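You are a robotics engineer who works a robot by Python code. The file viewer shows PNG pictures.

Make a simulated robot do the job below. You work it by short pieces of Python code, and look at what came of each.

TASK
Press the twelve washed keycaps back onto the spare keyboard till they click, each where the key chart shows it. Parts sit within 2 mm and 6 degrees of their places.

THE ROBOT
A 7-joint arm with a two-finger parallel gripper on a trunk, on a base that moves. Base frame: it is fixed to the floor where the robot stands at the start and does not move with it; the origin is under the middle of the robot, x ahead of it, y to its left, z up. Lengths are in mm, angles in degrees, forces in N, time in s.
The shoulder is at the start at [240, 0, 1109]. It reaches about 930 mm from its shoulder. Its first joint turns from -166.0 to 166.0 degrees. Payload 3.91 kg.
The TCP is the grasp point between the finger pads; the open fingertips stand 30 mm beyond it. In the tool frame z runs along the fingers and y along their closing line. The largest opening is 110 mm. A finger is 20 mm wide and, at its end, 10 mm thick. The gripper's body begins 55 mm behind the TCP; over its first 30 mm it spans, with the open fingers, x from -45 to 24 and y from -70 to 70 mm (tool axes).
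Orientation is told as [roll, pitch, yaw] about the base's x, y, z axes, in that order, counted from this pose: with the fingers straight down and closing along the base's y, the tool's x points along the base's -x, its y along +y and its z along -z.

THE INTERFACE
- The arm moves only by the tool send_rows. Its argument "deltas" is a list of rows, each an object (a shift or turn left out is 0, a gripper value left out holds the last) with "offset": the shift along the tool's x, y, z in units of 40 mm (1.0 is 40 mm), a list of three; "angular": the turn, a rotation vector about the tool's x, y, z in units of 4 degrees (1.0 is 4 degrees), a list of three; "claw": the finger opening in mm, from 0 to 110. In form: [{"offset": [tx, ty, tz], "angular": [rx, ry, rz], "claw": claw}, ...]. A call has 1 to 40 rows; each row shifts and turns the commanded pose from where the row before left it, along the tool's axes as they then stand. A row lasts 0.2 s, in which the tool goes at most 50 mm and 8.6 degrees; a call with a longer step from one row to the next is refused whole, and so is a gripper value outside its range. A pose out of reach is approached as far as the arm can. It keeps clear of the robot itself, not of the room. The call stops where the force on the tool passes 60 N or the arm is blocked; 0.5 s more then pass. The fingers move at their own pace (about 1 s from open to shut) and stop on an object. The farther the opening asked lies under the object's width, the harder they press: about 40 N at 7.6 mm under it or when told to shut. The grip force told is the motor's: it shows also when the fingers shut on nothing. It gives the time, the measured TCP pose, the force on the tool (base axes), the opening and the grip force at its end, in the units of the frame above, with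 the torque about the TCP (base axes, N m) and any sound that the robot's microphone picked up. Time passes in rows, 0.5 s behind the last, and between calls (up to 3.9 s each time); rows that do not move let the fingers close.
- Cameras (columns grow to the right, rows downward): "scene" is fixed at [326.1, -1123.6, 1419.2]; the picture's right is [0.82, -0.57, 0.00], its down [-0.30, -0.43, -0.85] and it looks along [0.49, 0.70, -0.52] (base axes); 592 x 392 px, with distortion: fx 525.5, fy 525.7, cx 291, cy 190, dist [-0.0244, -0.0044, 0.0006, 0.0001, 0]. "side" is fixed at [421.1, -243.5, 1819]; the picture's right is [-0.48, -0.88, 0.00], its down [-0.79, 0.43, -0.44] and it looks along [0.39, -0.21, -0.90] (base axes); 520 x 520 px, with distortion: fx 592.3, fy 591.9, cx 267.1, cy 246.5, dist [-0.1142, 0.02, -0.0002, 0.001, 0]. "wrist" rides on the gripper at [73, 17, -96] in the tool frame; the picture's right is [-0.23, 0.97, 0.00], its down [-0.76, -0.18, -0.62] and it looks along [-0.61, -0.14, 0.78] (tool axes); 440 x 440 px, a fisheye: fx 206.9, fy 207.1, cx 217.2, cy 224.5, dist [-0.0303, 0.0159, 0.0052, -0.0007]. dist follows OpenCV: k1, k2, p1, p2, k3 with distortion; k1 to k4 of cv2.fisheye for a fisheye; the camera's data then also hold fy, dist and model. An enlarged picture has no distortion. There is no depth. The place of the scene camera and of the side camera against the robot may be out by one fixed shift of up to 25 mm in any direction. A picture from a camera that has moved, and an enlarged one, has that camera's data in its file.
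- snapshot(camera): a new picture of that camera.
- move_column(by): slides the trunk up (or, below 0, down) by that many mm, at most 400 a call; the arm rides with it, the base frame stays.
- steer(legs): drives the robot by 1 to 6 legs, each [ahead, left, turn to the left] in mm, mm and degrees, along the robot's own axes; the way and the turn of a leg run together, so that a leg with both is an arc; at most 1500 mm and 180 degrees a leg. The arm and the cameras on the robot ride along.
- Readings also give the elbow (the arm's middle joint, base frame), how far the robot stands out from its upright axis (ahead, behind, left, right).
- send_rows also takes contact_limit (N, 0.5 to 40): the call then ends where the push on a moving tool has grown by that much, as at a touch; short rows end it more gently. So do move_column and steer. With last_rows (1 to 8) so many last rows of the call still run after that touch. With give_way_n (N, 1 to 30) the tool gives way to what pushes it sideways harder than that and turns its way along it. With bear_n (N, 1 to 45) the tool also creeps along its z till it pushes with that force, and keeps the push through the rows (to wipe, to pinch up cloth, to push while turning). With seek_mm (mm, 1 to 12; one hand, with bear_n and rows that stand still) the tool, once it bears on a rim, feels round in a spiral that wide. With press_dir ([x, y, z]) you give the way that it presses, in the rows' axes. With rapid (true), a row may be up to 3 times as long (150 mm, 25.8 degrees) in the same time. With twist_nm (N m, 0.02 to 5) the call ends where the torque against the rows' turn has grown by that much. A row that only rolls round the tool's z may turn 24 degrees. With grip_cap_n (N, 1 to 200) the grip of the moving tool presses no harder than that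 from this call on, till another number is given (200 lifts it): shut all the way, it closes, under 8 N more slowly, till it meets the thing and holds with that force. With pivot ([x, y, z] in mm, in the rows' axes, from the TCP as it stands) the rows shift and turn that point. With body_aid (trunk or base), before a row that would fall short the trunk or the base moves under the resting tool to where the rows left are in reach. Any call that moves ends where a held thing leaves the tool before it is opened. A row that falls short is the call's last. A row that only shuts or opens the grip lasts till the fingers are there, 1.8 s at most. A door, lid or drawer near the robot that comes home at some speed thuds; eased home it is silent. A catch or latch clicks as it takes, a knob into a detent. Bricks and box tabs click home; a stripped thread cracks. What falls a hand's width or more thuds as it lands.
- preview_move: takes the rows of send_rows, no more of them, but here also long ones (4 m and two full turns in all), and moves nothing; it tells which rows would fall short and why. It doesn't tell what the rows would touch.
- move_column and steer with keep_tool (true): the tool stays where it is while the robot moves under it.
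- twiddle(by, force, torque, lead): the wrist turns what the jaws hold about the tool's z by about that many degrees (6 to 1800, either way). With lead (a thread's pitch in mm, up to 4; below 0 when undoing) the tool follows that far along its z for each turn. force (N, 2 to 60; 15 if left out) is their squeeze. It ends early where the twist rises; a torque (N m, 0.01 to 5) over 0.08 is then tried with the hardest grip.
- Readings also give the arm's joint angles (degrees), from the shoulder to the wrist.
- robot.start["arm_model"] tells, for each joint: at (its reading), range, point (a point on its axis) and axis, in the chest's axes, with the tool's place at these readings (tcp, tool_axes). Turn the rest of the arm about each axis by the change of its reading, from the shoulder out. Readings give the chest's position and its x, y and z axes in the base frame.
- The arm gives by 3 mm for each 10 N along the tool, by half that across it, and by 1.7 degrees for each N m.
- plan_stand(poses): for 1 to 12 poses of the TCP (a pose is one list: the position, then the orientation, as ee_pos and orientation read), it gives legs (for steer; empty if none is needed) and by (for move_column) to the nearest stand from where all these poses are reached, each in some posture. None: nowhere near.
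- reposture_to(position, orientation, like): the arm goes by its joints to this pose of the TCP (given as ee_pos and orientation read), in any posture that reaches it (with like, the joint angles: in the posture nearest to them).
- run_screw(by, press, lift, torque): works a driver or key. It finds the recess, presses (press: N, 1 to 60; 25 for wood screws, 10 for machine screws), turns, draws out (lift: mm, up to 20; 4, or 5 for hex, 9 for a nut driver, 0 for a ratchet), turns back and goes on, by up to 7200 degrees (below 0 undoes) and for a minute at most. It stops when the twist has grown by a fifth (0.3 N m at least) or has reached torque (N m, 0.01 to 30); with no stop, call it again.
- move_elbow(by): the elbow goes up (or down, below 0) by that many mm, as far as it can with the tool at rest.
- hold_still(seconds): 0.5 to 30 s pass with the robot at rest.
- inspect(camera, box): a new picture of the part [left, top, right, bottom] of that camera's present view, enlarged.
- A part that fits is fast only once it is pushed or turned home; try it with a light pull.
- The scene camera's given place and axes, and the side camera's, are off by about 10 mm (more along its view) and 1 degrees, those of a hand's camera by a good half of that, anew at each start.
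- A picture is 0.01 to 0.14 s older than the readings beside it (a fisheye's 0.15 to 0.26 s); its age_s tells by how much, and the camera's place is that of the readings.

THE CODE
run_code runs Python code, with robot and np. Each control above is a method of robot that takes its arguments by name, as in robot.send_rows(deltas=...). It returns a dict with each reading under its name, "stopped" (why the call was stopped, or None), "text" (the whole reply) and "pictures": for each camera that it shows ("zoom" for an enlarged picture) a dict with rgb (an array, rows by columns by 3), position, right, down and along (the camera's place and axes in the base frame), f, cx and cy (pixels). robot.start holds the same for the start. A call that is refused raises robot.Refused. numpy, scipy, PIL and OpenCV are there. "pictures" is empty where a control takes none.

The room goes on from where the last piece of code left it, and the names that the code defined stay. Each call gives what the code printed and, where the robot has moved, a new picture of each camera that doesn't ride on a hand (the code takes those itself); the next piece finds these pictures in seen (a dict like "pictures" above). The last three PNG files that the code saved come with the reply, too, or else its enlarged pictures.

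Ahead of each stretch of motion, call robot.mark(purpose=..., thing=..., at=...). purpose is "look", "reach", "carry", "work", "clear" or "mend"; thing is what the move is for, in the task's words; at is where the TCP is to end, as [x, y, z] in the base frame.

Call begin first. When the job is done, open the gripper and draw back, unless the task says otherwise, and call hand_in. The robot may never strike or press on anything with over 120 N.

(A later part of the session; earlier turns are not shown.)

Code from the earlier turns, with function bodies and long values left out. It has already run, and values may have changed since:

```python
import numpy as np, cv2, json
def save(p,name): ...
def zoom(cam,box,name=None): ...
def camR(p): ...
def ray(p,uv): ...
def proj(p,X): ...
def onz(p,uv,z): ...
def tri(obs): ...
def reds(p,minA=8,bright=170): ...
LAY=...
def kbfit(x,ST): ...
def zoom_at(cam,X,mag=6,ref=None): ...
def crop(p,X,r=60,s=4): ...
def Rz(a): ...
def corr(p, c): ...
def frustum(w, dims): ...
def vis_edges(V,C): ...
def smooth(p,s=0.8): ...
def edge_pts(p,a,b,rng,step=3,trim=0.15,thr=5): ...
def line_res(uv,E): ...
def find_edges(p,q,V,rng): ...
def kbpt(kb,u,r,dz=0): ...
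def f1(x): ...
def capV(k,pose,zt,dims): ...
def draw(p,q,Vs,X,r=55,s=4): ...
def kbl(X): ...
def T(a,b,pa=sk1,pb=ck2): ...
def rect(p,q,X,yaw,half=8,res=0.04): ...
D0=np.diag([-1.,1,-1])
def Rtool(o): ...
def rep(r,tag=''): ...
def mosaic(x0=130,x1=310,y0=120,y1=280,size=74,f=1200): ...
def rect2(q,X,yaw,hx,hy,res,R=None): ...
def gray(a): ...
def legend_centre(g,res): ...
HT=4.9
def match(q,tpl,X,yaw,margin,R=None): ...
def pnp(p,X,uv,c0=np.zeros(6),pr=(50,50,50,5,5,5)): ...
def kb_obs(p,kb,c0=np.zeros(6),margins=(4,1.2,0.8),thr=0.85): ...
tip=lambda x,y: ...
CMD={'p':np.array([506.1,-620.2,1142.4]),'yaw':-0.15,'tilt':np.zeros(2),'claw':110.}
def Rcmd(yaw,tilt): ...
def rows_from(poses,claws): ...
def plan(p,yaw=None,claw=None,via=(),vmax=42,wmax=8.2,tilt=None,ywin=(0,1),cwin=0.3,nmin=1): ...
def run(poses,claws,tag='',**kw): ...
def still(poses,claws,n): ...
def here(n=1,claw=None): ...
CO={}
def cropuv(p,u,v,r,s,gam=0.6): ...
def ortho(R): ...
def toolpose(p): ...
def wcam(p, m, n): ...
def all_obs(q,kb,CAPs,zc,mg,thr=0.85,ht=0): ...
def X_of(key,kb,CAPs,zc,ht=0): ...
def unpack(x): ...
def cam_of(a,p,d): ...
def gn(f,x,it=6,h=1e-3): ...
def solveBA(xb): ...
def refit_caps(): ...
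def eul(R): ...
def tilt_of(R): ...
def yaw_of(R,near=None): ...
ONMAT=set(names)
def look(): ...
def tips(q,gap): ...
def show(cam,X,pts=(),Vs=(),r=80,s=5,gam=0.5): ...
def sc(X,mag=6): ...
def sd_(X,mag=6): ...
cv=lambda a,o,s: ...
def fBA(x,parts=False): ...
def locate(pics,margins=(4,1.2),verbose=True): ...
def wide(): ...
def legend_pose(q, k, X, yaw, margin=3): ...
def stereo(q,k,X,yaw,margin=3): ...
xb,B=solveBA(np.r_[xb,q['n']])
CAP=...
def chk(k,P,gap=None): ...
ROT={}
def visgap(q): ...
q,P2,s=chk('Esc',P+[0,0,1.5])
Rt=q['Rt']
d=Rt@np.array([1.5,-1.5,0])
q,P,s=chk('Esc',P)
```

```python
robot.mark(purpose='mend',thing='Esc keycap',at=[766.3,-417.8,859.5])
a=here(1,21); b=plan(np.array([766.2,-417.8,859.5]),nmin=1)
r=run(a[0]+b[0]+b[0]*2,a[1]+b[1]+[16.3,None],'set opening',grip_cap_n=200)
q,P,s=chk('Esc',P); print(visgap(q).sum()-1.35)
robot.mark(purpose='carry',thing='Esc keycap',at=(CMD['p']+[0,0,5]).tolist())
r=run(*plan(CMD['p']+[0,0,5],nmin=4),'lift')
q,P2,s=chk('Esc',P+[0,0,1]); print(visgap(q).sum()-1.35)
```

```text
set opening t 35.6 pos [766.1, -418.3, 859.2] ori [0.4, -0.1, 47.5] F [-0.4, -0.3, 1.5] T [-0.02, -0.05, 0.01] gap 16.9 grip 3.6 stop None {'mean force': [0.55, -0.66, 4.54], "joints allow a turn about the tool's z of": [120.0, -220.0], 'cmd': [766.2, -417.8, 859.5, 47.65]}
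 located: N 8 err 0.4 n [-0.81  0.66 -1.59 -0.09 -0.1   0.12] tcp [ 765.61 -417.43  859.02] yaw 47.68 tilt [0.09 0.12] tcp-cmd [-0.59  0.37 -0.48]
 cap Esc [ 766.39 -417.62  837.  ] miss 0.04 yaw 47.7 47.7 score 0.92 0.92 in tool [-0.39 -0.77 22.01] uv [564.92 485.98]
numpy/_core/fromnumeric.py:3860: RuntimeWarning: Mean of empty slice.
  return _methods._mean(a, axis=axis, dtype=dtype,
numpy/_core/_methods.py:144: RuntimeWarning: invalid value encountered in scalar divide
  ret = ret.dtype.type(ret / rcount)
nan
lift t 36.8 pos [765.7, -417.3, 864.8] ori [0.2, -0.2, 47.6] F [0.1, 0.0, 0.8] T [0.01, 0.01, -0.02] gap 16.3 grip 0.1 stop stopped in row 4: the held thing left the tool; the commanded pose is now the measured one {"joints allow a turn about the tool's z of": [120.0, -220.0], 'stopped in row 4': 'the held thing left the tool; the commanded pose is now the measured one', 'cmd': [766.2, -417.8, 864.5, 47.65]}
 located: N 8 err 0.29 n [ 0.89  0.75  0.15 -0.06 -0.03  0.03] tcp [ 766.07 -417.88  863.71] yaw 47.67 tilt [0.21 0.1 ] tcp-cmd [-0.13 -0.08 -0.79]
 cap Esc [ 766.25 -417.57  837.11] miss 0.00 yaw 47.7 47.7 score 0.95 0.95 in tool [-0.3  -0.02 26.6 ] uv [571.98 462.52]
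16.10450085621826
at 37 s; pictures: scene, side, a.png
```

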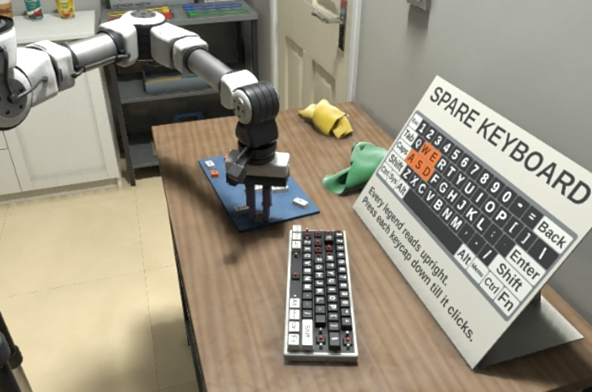

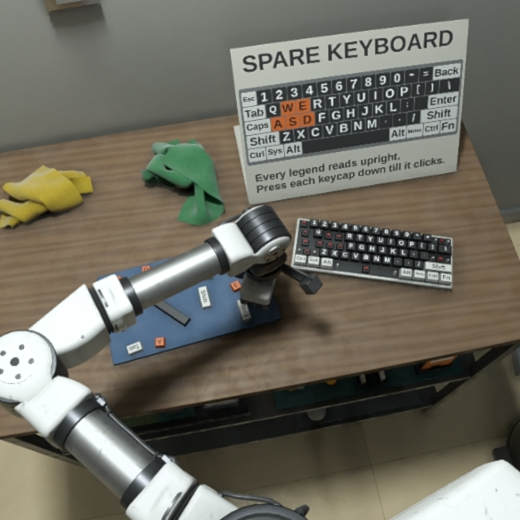

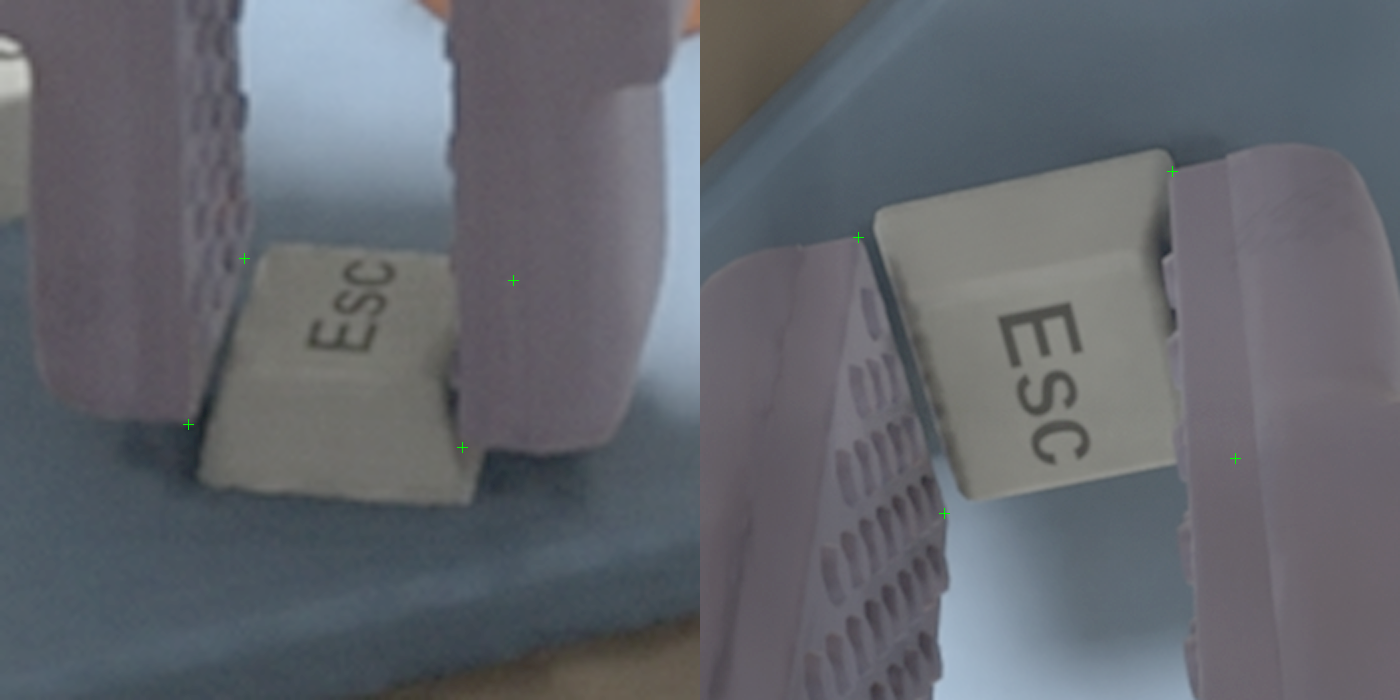

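```python
import warnings; warnings.filterwarnings('ignore')
CMD['p']=np.array([766.1,-417.9,864.5]); CMD['tilt']=np.array([0.2,0.1])
B['cap']['Esc'][:2]=P2[:2]; CAP['Esc']=np.r_[P2[:2],47.7]; ONMAT.add('Esc')
k='Enter'; tgt=np.r_[CAP[k][:2],837.05+30-7]
robot.mark(purpose='reach',thing='Enter keycap',at=tgt.tolist())
pl=plan(tgt,CAP[k][2]+90,48,via=[CMD['p']+[0,0,22],CMD['p']+[0,0,22],tgt+[0,0,26],tgt+[0,0,26]],vmax=14,tilt=(0,0),ywin=(0.15,0.75),cwin=0.25)
r=run(*still(*pl,2),'at Enter',grip_cap_n=10)
ROT['Enter']=-90
q,P,s=chk(k,np.r_[CAP[k][:2],837.05])
if abs((q['Rt'].T@(P-q['tcp']))[1])<1.5:
    ONMAT.discard(k)
    r=run(*still(*here(1,0),3),'grip')
    q,P,s=chk(k,P)
save(q,'b.png')
```

```text
at Enter t 39.0 pos [756.8, -375.9, 859.7] ori [0.2, -0.1, 79.9] F [0.1, 0.1, 0.6] T [0.05, 0.02, -0.01] gap 48.1 grip 0.1 stop None {'mean force': [0.45, 0.24, -0.14], "joints allow a turn about the tool's z of": [150.0, -190.0], 'cmd': [757.2, -375.66, 860.05, 80.12]}
 located: N 4 err 0.93 n [-0.27  0.6   0.2   0.09  0.07  0.08] tcp [ 756.6  -375.71  859.9 ] yaw 80.06 tilt [0.06 0.19] tcp-cmd [-0.6  -0.05 -0.15]
 cap Enter [ 757.71 -375.64  836.93] miss 0.07 yaw -9.8 -9.9 score 0.94 0.96 in tool [-0.25 -1.15 22.97] uv [562.29 480.92]
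grip t 40.6 pos [755.4, -377.0, 861.6] ori [0.1, 0.0, 79.9] F [0.2, -0.3, 3.9] T [0.01, 0.01, 0.02] gap 40.0 grip 9.8 stop None {'mean force': [0.03, -0.16, 2.18], "joints allow a turn about the tool's z of": [150.0, -190.0], 'cmd': [757.2, -375.66, 860.05, 80.12]}
 located: N 2 err 0.51 n [ 0.31  0.06  0.11 -0.   -0.01  0.01] tcp [ 756.27 -375.86  861.05] yaw 79.99 tilt [-0.11 -0.13] tcp-cmd [-0.93 -0.21  1.  ]
 cap Enter [ 756.7  -375.73  837.12] miss 0.12 yaw -9.8 -10.0 score 0.90 0.92 in tool [-0.24 -0.34 23.93] uv [569.89 475.01]
at 41 s; pictures: scene, side, a.png, b.png
```

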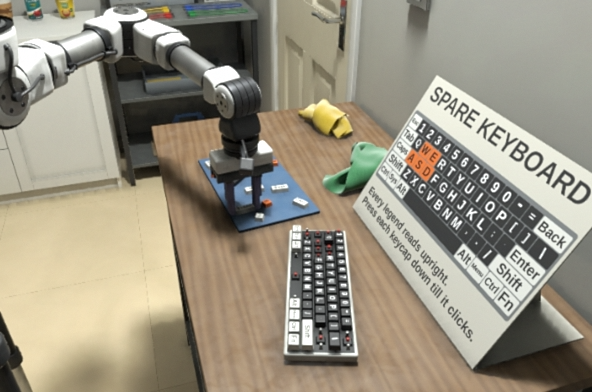

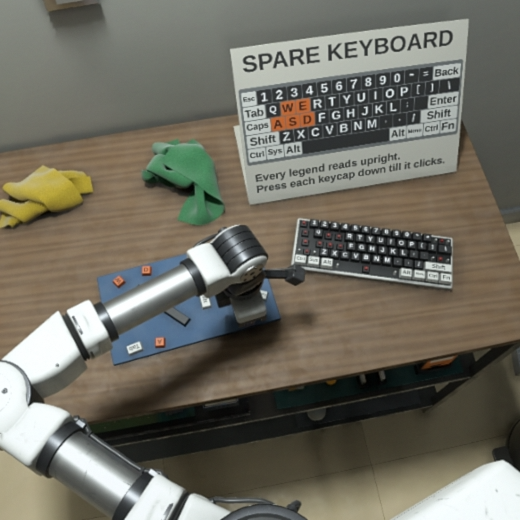

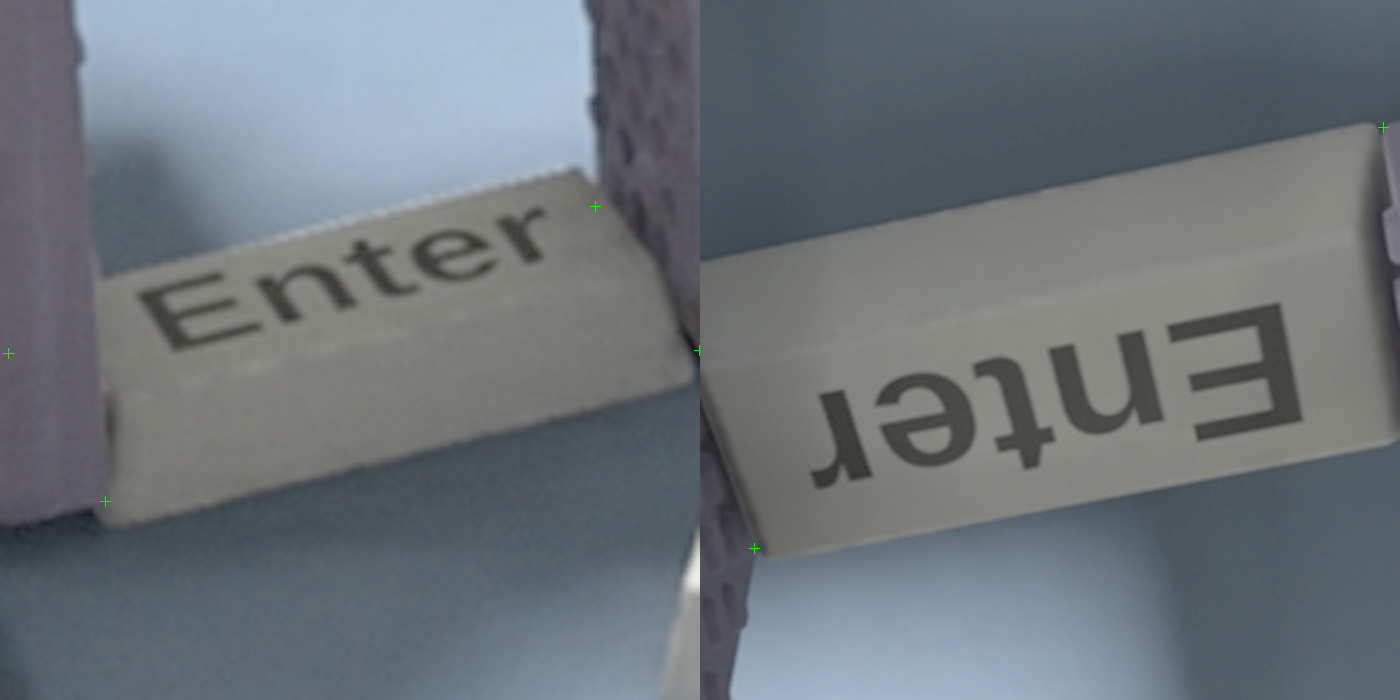

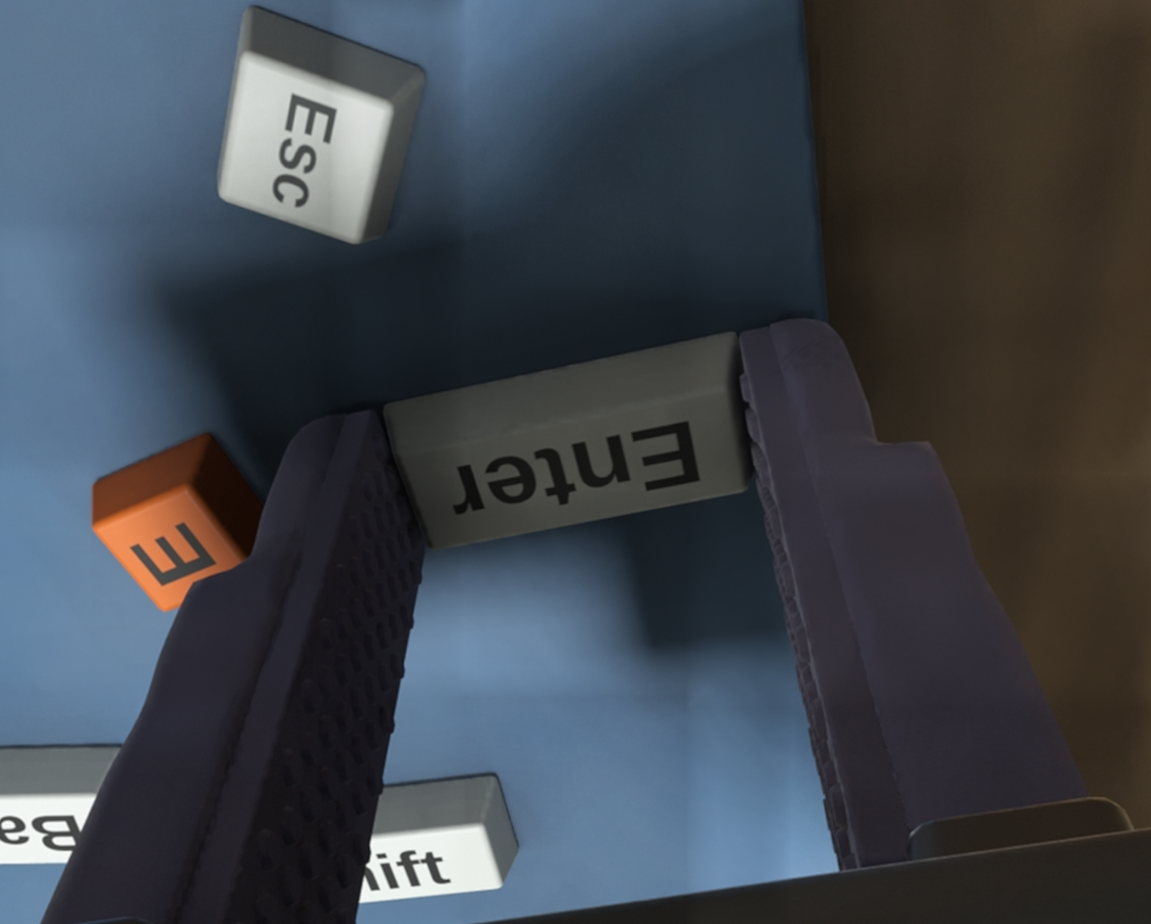

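```python
def quick(k,P,yaw):
    p=zoom('wrist',[180,160,254,234]); qq=wcam(p,B['m'],np.zeros(6)); a=legend_pose(qq,k,qq['tcp']+qq['Rt']@P,yaw)
    uv=(a[3]-[p['cx'],p['cy']])/p['f']*1200+[q['cx'],q['cy']]; return uv
Pt=q['Rt'].T@(P-q['tcp'])
print(quick('Enter',Pt,-10))
for i in range(3):
    r=rep(robot.hold_still(seconds=0.5),'hold'); print(quick('Enter',Pt,-10))
```

```text
[569.94 475.02]
hold t 41.1 pos [755.4, -377.0, 861.6] ori [0.1, 0.0, 79.9] F [-1.2, 0.2, 4.1] T [-0.03, -0.01, 0.0] gap 40.0 grip 10.5 stop None {'mean force': [-0.14, 0.22, 4.05]}
[569.94 475.02]
hold t 41.6 pos [755.4, -377.0, 861.6] ori [0.1, 0.0, 79.9] F [-0.6, 0.2, 4.9] T [0.0, 0.02, -0.01] gap 40.0 grip 9.8 stop None {'mean force': [0.09, 0.05, 4.04]}
[569.94 475.02]
hold t 42.1 pos [755.4, -377.0, 861.6] ori [0.1, 0.0, 79.9] F [-1.1, 0.1, 3.8] T [-0.03, 0.01, -0.03] gap 40.0 grip 10.1 stop None {'mean force': [0.0, 0.27, 3.98]}
[569.94 475.02]
at 42 s; pictures: scene, side, 601_zoom.png, 603_zoom.png, 605_zoom.png
```

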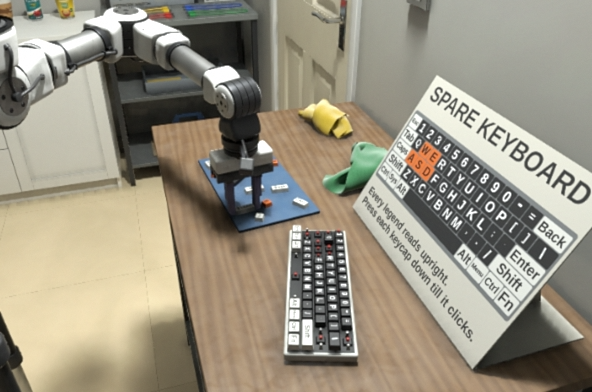

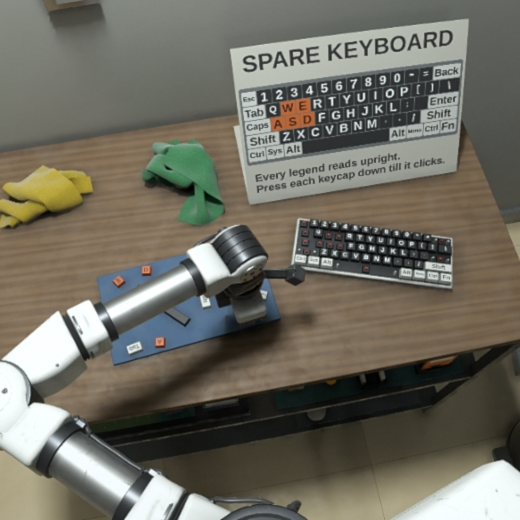

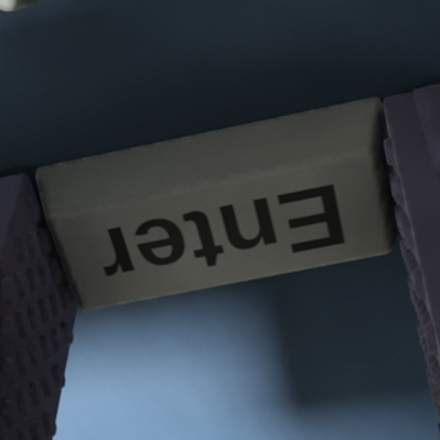

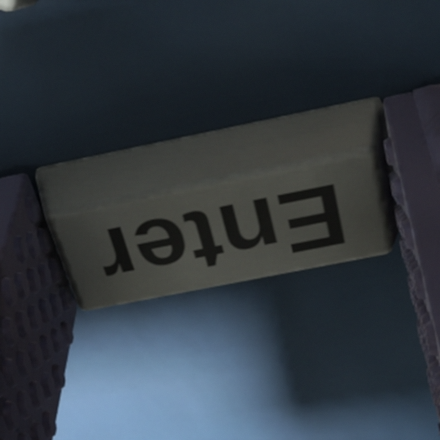

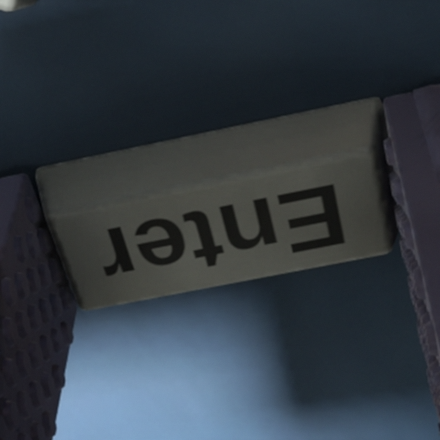

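```python
xh=q['Rt'][:,0].copy(); xh[2]=0; ax=np.cross([0,0,1],xh)[:2]
tgt=np.r_[757.0,-375.7,849.3]-7*xh
robot.mark(purpose='mend',thing='Enter keycap',at=[*tgt[:2],858])
a=here(1,46); b=plan(tgt,via=[np.r_[tgt[:2],861],np.r_[tgt[:2],860]],nmin=5,tilt=np.array([0.23,0.46])+1.0*ax)
r=run(*still(a[0]+b[0],a[1]+b[1],3),'on mat',grip_cap_n=5)
q,P,s=chk('Enter',P)
print('corner z',tips(q,46)[:,2])
r=run(*still(*here(1,0),3),'grip')
q,P,s=chk('Enter',P); print('corner z',tips(q,42)[:,2])
```

```text
on mat t 44.5 pos [758.1, -369.4, 857.7] ori [0.0, -0.4, 79.8] F [-1.1, -2.7, 23.7] T [-0.3, 0.13, 0.01] gap 45.9 grip 0.1 stop None {'mean force': [-0.89, -3.26, 23.49], "joints allow a turn about the tool's z of": [150.0, -190.0], 'cmd': [758.22, -368.81, 849.3, 80.12]}
 located: N 2 err 0.5 n [ 0.36 -0.48  0.11 -0.01 -0.01 -0.02] tcp [ 756.69 -370.33  859.13] yaw 79.92 tilt [ 0.31 -0.08] tcp-cmd [-1.53 -1.52  9.83]
 cap Enter [ 756.43 -375.43  836.97] miss 0.52 yaw -10.0 -9.9 score 0.96 0.97 in tool [ 5.19 -0.63 22.13] uv [559.24 442.45]
corner z [829.07 829.08 829.17 829.19]
grip t 46.3 pos [758.3, -370.9, 858.7] ori [0.0, -0.5, 79.8] F [0.1, -1.0, 22.6] T [-0.2, -0.03, 0.01] gap 41.2 grip 3.6 stop None {'mean force': [-0.42, -1.94, 23.7], "joints allow a turn about the tool's z of": [150.0, -190.0], 'cmd': [758.22, -368.81, 849.3, 80.12]}
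 located: N 2 err 0.49 n [ 0.41  0.68  0.17 -0.   -0.02  0.04] tcp [ 758.61 -370.27  858.08] yaw 79.94 tilt [ 0.39 -0.09] tcp-cmd [ 0.39 -1.46  8.78]
 cap Enter [ 757.9  -375.71  836.9 ] miss 0.04 yaw -10.0 -10.0 score 0.93 0.96 in tool [ 5.62 -0.25 21.14] uv [556.47 442.12]
corner z [828.01 828.02 828.14 828.15]
at 46 s; pictures: scene, side, a.png
```

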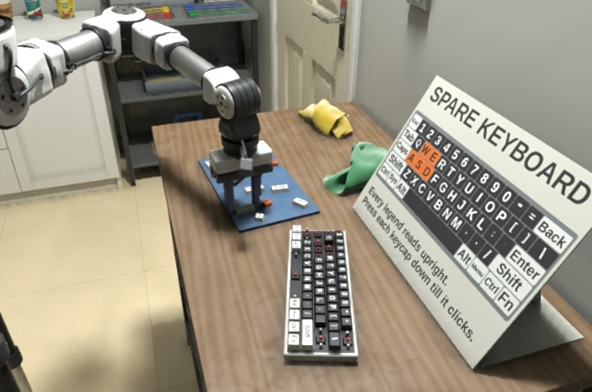

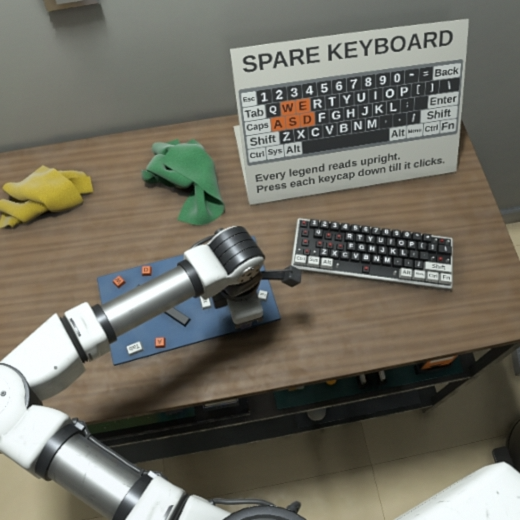

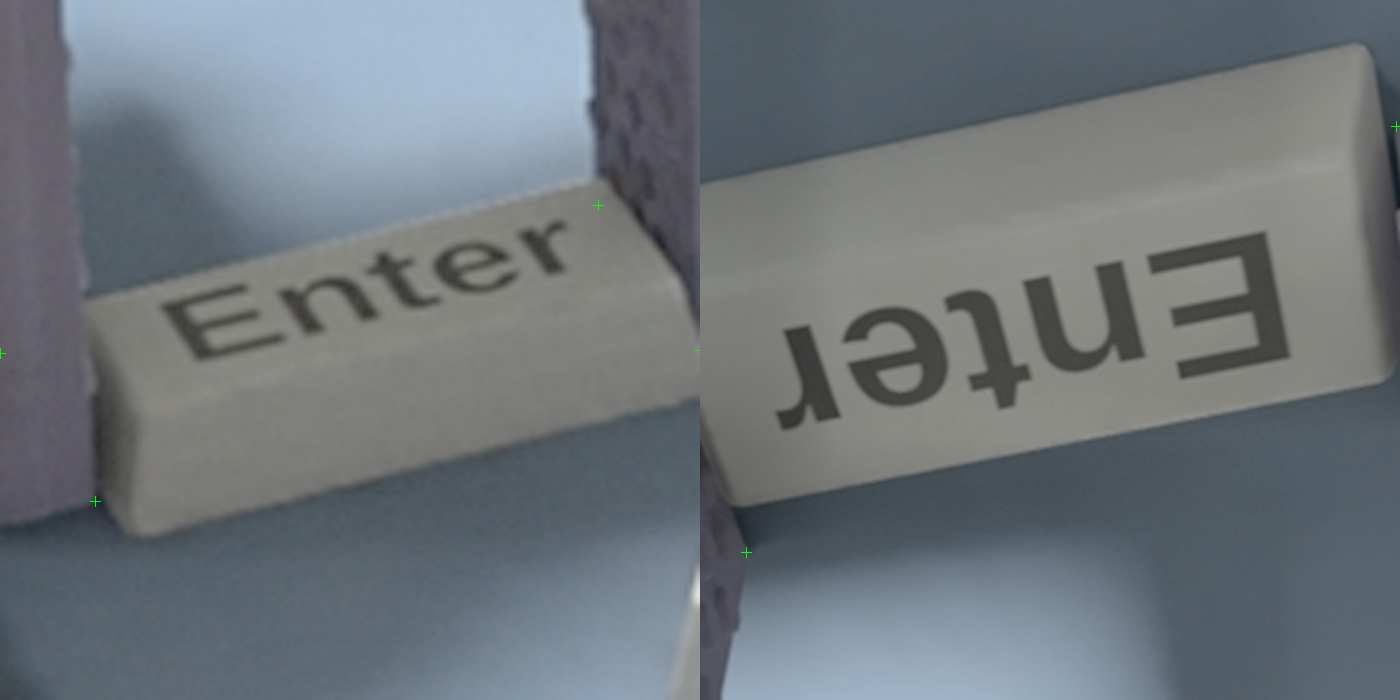

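```python
robot.mark(purpose='carry',thing='Enter keycap',at=[*CMD['p'][:2],861])
r=run(*still(*plan(np.r_[CMD['p'][:2],861],nmin=4),2),'lift')
q,P2,s=chk('Enter',P+[0,0,1.5])
```

```text
lift t 47.6 pos [757.6, -369.2, 861.0] ori [0.5, -1.0, 79.8] F [0.2, 0.3, -1.3] T [0.0, 0.01, -0.01] gap 41.5 grip 4.1 stop None {'mean force': [0.28, 0.42, 0.06], "joints allow a turn about the tool's z of": [150.0, -190.0], 'cmd': [758.22, -368.81, 861.0, 80.12]}
 located: N 3 err 0.39 n [ 0.76 -0.33  0.19  0.02 -0.02 -0.04] tcp [ 757.85 -368.68  860.72] yaw 79.88 tilt [1.   0.31] tcp-cmd [-0.37  0.12 -0.28]
 cap Enter [ 757.05 -373.9   839.42] miss 0.03 yaw -10.3 -10.6 score 0.95 0.96 in tool [ 5.62 -0.31 21.21] uv [556.61 442.06]
at 48 s; pictures: scene, side, a.png
```

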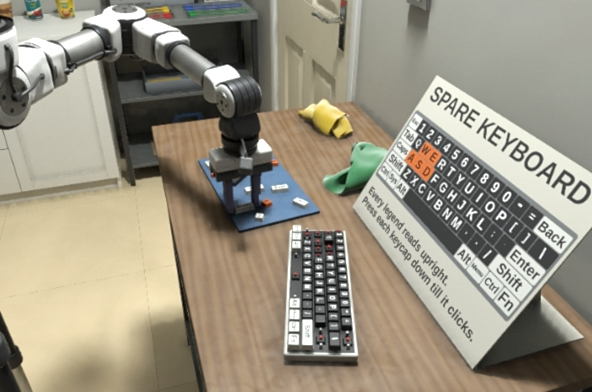

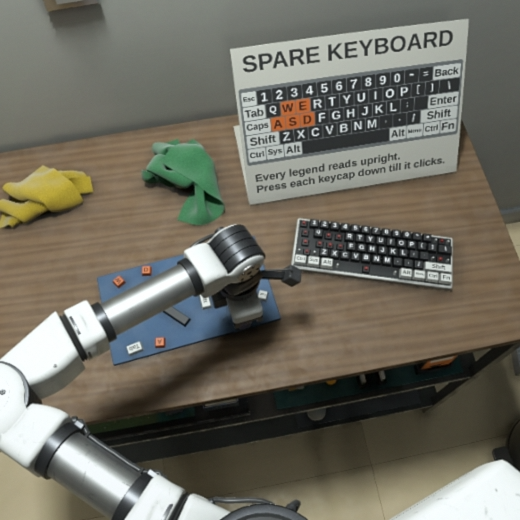

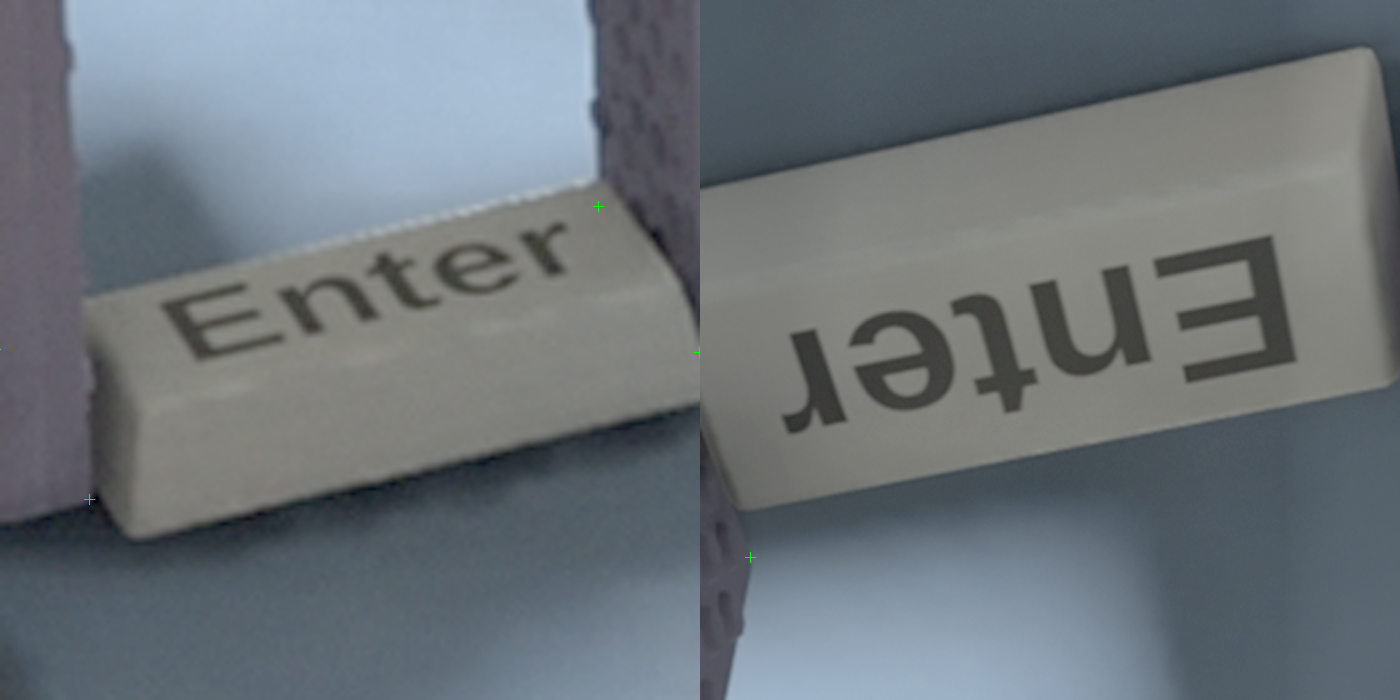

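```python
def ZTOP(): return B['kb'][2]+HT+B['ht']
def target(k): return kbpt(B['kb'],*LAY[k][:2],HT+B['ht'])
def kbl(X): return (np.array(X)-B['kb'][:3])@Rz(B['kb'][3])
INH={'k':'Enter','leg':np.array([5.62,-0.31,21.15]),'rot':-90.2}
def cap_in_tool():
    k=INH['k']; o=np.r_[CO.get(k,np.zeros(2)),0]
    return INH['leg']-D0@Rz(INH['rot'])@o
print(cap_in_tool())
psi=B['kb'][3]-INH['rot']; c=cap_in_tool()
tgt=target('Enter')-Rz(psi)@D0@c; tgt[2]=ZTOP()+30+6
p0=CMD['p']
pl=plan(tgt,psi,via=[p0+[0,0,60],p0+[0,0,60],tgt+[0,0,35],tgt+[0,0,30]],vmax=36,tilt=(0,0),ywin=(0.05,0.92))
print(len(pl[0]),robot.preview_move(deltas=rows_from(*pl))['text']); print(np.array([p[0] for p in pl[0]]))
robot.mark(purpose='carry',thing='Enter keycap',at=tgt.tolist())
r=run(*still(*pl,2),'hover')
q=look(); P,s=stereo(q,'Enter',q['tcp']+q['Rt']@INH['leg'],B['kb'][3]); save(q,'a.png'); save(s,'b.png')
print(kbl(q['tcp']+q['Rt']@c)-kbl(target('Enter')))
```

```text
[ 5.57  0.09 21.15]
18 every row is in reach
[[ 758.16 -369.07  872.67]
 [ 756.69 -375.71  891.48]
 [ 752.09 -396.54  903.78]
 [ 746.84 -420.34  909.47]
 [ 741.48 -444.62  912.74]
 [ 736.09 -469.03  914.82]
 [ 730.68 -493.5   916.18]
 [ 725.27 -517.99  917.02]
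 [ 719.86 -542.49  917.48]
 [ 714.45 -567.    917.61]
 [ 709.04 -591.51  917.43]
 [ 703.63 -616.01  916.92]
 [ 698.22 -640.5   916.03]
 [ 692.82 -664.96  914.63]
 [ 687.44 -689.35  912.42]
 [ 681.89 -714.49  908.26]
 [ 677.49 -734.41  897.94]
 [ 677.02 -736.53  886.65]]
hover t 51.7 pos [676.8, -736.6, 886.0] ori [0.1, 0.0, -36.4] F [-0.1, -0.9, -0.3] T [-0.03, 0.01, 0.02] gap 41.5 grip 4.2 stop None {'mean force': [0.04, 0.29, -0.34], "joints allow a turn about the tool's z of": [50.0, -290.0], 'cmd': [677.02, -736.53, 886.65, -36.06]}
 located: N 43 err 0.76 n [-0.26  0.2   1.19  0.11  0.07 -0.06] tcp [ 677.37 -736.38  886.06] yaw -36.35 tilt [ 0.21 -0.  ] tcp-cmd [ 0.35  0.15 -0.59]
 cap Enter [ 672.79 -733.12  865.19] miss 0.22 yaw -126.3 -123.5 score 0.97 0.21 in tool [ 5.57 -0.15 20.88] uv [556.64 441.91]
[-0.42  0.15 14.27]
at 52 s; pictures: scene, side, a.png, b.png
```

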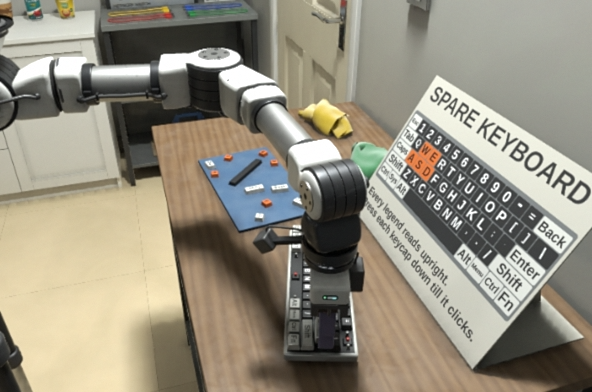

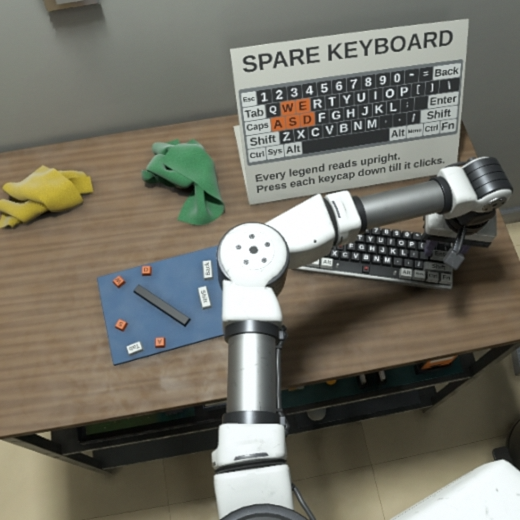

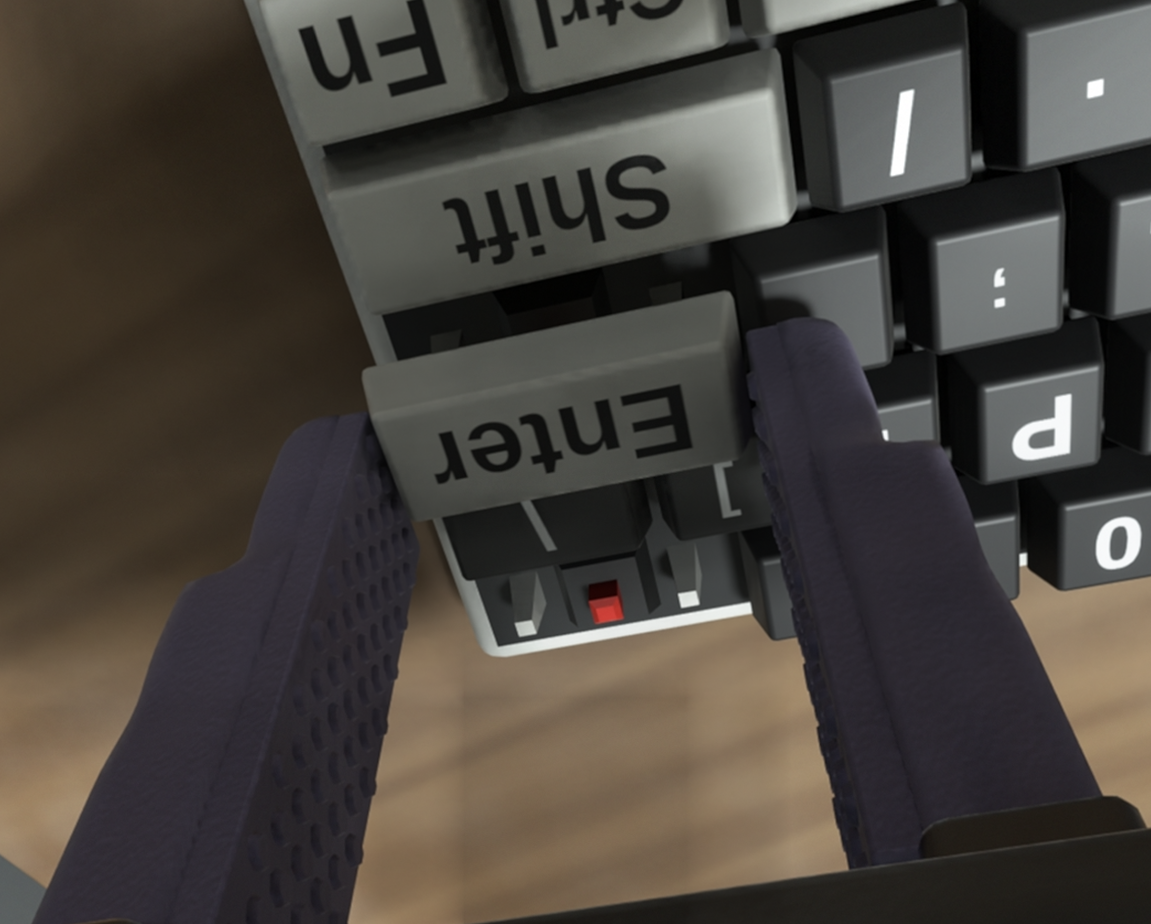

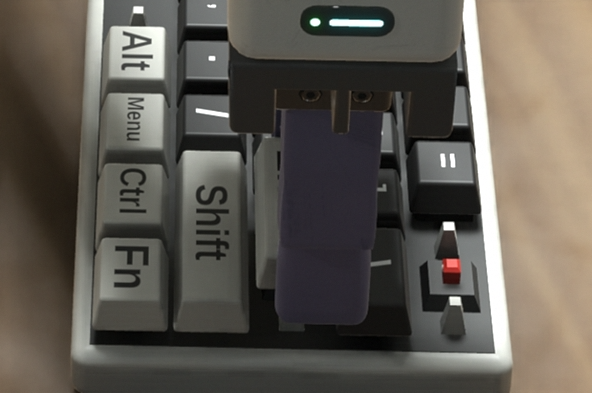

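```python
im=q['rgb'].astype(float); m=(im[...,0]>1.6*im[...,1])&(im[...,0]>150)&(im[...,1]>45); ys,xs=np.nonzero(m); print('stem seen',xs.mean(),ys.mean(),len(xs),'pred',proj(q,kbpt(B['kb'],14,0)))
ZH=21.1
def inhand(q,k):
    a=legend_pose(q,k,q['tcp']+q['Rt']@INH['leg'],yaw_of(q['Rt'])+INH['rot'],2.5)
    d=q['Rt'].T@ray(q,a[3])[0]; o=q['Rt'].T@(q['position']-q['tcp'])
    INH['leg']=o+d*(ZH-o[2])/d[2]; INH['rot']=a[1]-yaw_of(q['Rt']); INH['score']=a[2]
    print(' in hand',INH['leg'],'rot %.2f score %.2f'%(INH['rot'],a[2]),'centre',cap_in_tool(),'uv',a[3])
def place_err(q,k):
    c=cap_in_tool()+[0,0,8.9]; X=q['tcp']+q['Rt']@c; e=X-target(k)
    ey=(yaw_of(q['Rt'])+INH['rot']-B['kb'][3]+90)%180-90
    print(' error u,v,z',e@Rz(B['kb'][3]),'yaw %.2f'%ey); return e,ey
inhand(q,'Enter'); e,ey=place_err(q,'Enter')
b_=show(q,kbpt(B['kb'],14,0),[kbpt(B['kb'],14,0)],r=50,s=7,gam=0.8); save(b_,'c.png')
tgt=CMD['p']-e+[0,0,0.5]
robot.mark(purpose='carry',thing='Enter keycap',at=tgt.tolist())
r=run(*still(*plan(tgt,CMD['yaw']-ey,nmin=3),3),'lower')
q=look(); inhand(q,'Enter'); e,ey=place_err(q,'Enter'); save(q,'a.png'); save(sc(target('Enter')),'b.png')
```

```text
stem seen 608.7305825242719 612.3422330097087 412 pred [[606.67 610.33]]
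 in hand [ 5.68 -0.25 21.1 ] rot -89.93 score 0.97 centre [ 5.63  0.15 21.1 ] uv [556.64 441.91]
 error u,v,z [-0.5   0.07  5.42] yaw -0.02
lower t 53.0 pos [674.9, -737.4, 880.0] ori [0.1, 0.0, -36.3] F [1.2, -0.2, 0.1] T [-0.02, 0.0, 0.04] gap 41.5 grip 4.6 stop None {'mean force': [-0.5, 0.06, -0.03], "joints allow a turn about the tool's z of": [50.0, -280.0], 'cmd': [676.67, -736.9, 881.73, -36.04]}
 located: N 43 err 0.77 n [ 0.9   1.31 -0.22  0.02  0.02 -0.04] tcp [ 677.05 -736.73  881.09] yaw -36.30 tilt [0.12 0.01] tcp-cmd [ 0.38  0.16 -0.64]
 in hand [ 5.69 -0.26 21.1 ] rot -89.92 score 0.97 centre [ 5.64  0.14 21.1 ] uv [556.58 441.84]
 error u,v,z [0.02 0.03 0.44] yaw 0.04
at 53 s; pictures: scene, side, c.png, a.png, b.png
```

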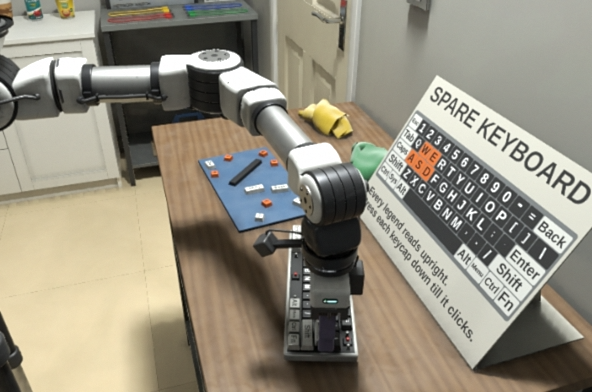

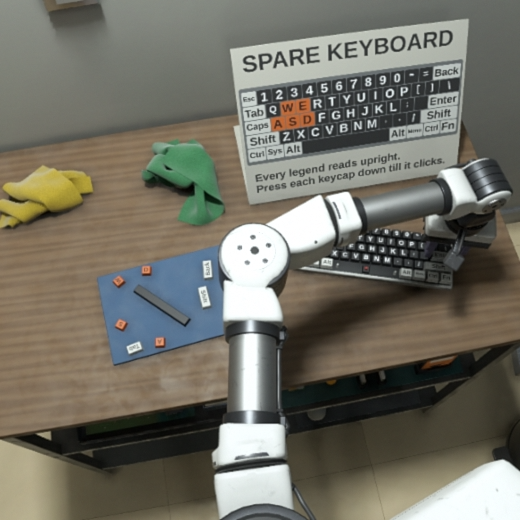

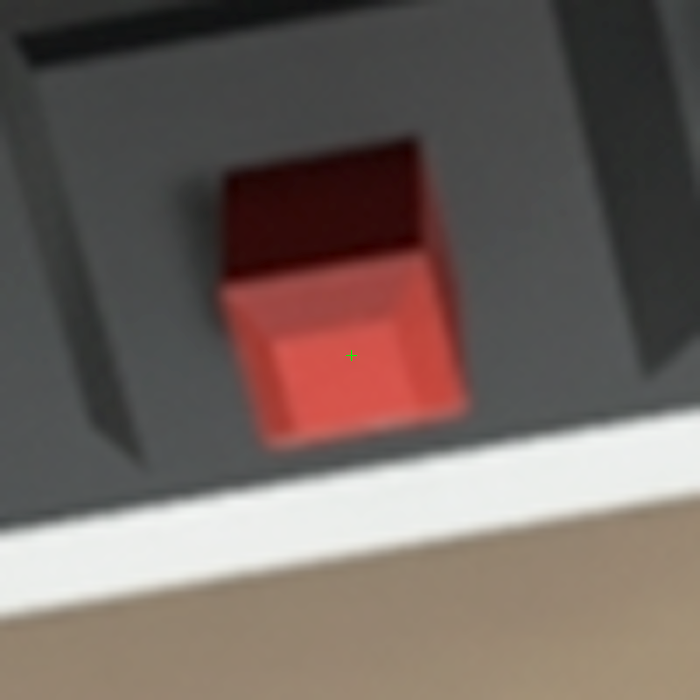

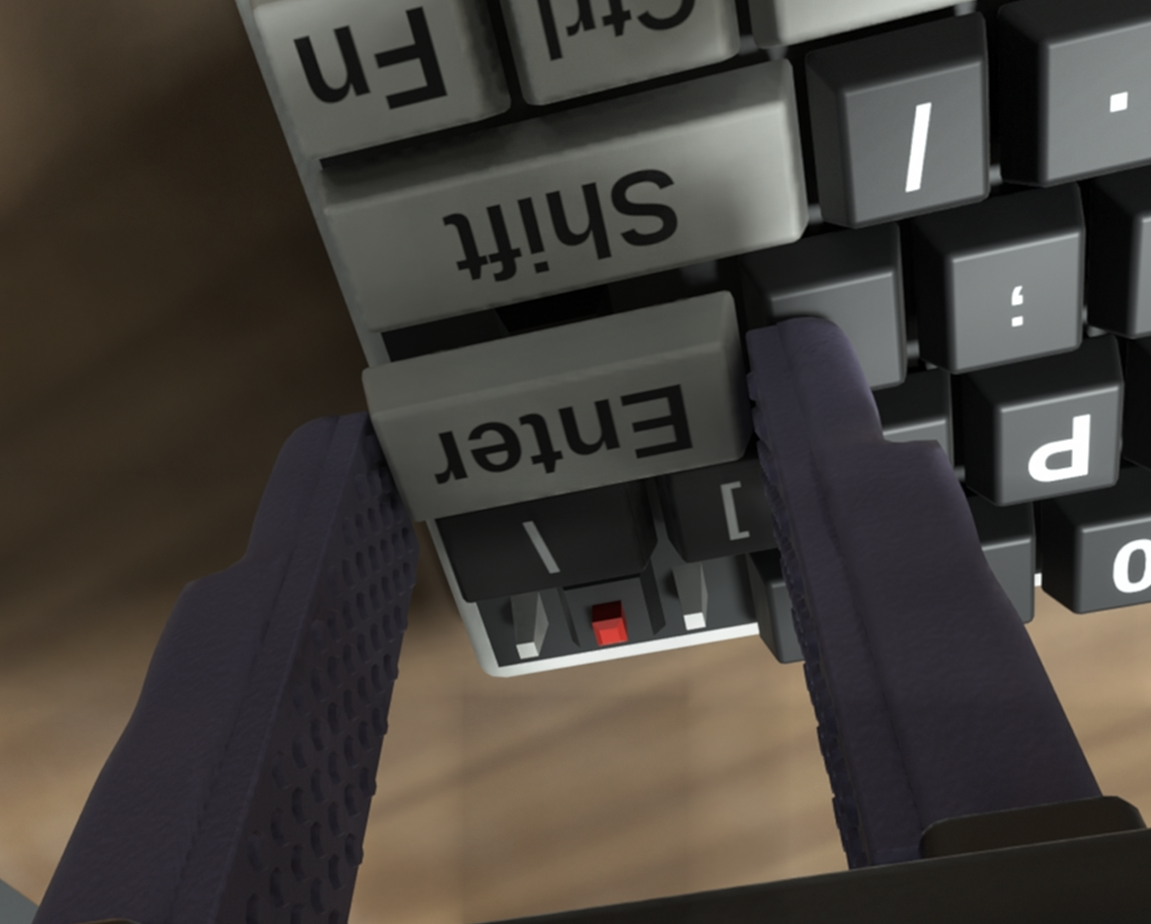

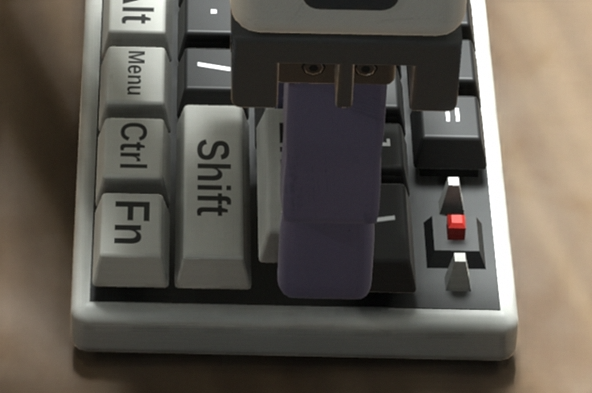

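```python
robot.mark(purpose='carry',thing='Enter keycap',at=CMD['p'].tolist())
r=run(*still(*here(1,46),1),'release')
def seat(q,k,save_=True,dz=1.5):
    a=legend_pose(q,k,target(k)+Rz(B['kb'][3])@np.r_[CO[k],dz],B['kb'][3],3.5)
    if a is None: print(' not found'); return
    d=ray(q,a[3])[0]; T=target(k)+Rz(B['kb'][3])@np.r_[CO[k],0]
    t=(T-q['position'])[:2]@d[:2]/(d[:2]@d[:2]); X=q['position']+t*d
    print(' seat',k,'offset u,v,z (if centred)',(X-T)@Rz(B['kb'][3]),'yaw %.2f score %.2f'%(a[1]-B['kb'][3],a[2])); return (X-T)@Rz(B['kb'][3]),a[1]-B['kb'][3],a[2]
q=look(); seat(q,'Enter'); save(q,'a.png'); save(sc(target('Enter')),'b.png')
```

```text
release t 54.3 pos [674.9, -737.4, 880.2] ori [0.1, 0.0, -36.3] F [0.8, -0.2, 0.3] T [0.0, -0.01, 0.01] gap 46.7 grip 0.1 stop None {'mean force': [-0.14, -0.08, -0.12], "joints allow a turn about the tool's z of": [50.0, -280.0], 'cmd': [676.67, -736.9, 881.73, -36.04]}
 located: N 43 err 0.75 n [ 0.93  1.29 -0.13  0.01  0.02 -0.04] tcp [ 677.09 -736.76  881.28] yaw -36.30 tilt [0.11 0.  ] tcp-cmd [ 0.42  0.13 -0.44]
 seat Enter offset u,v,z (if centred) [-0.06  0.02  1.41] yaw 0.10 score 0.99
at 54 s; pictures: scene, side, a.png, b.png
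```

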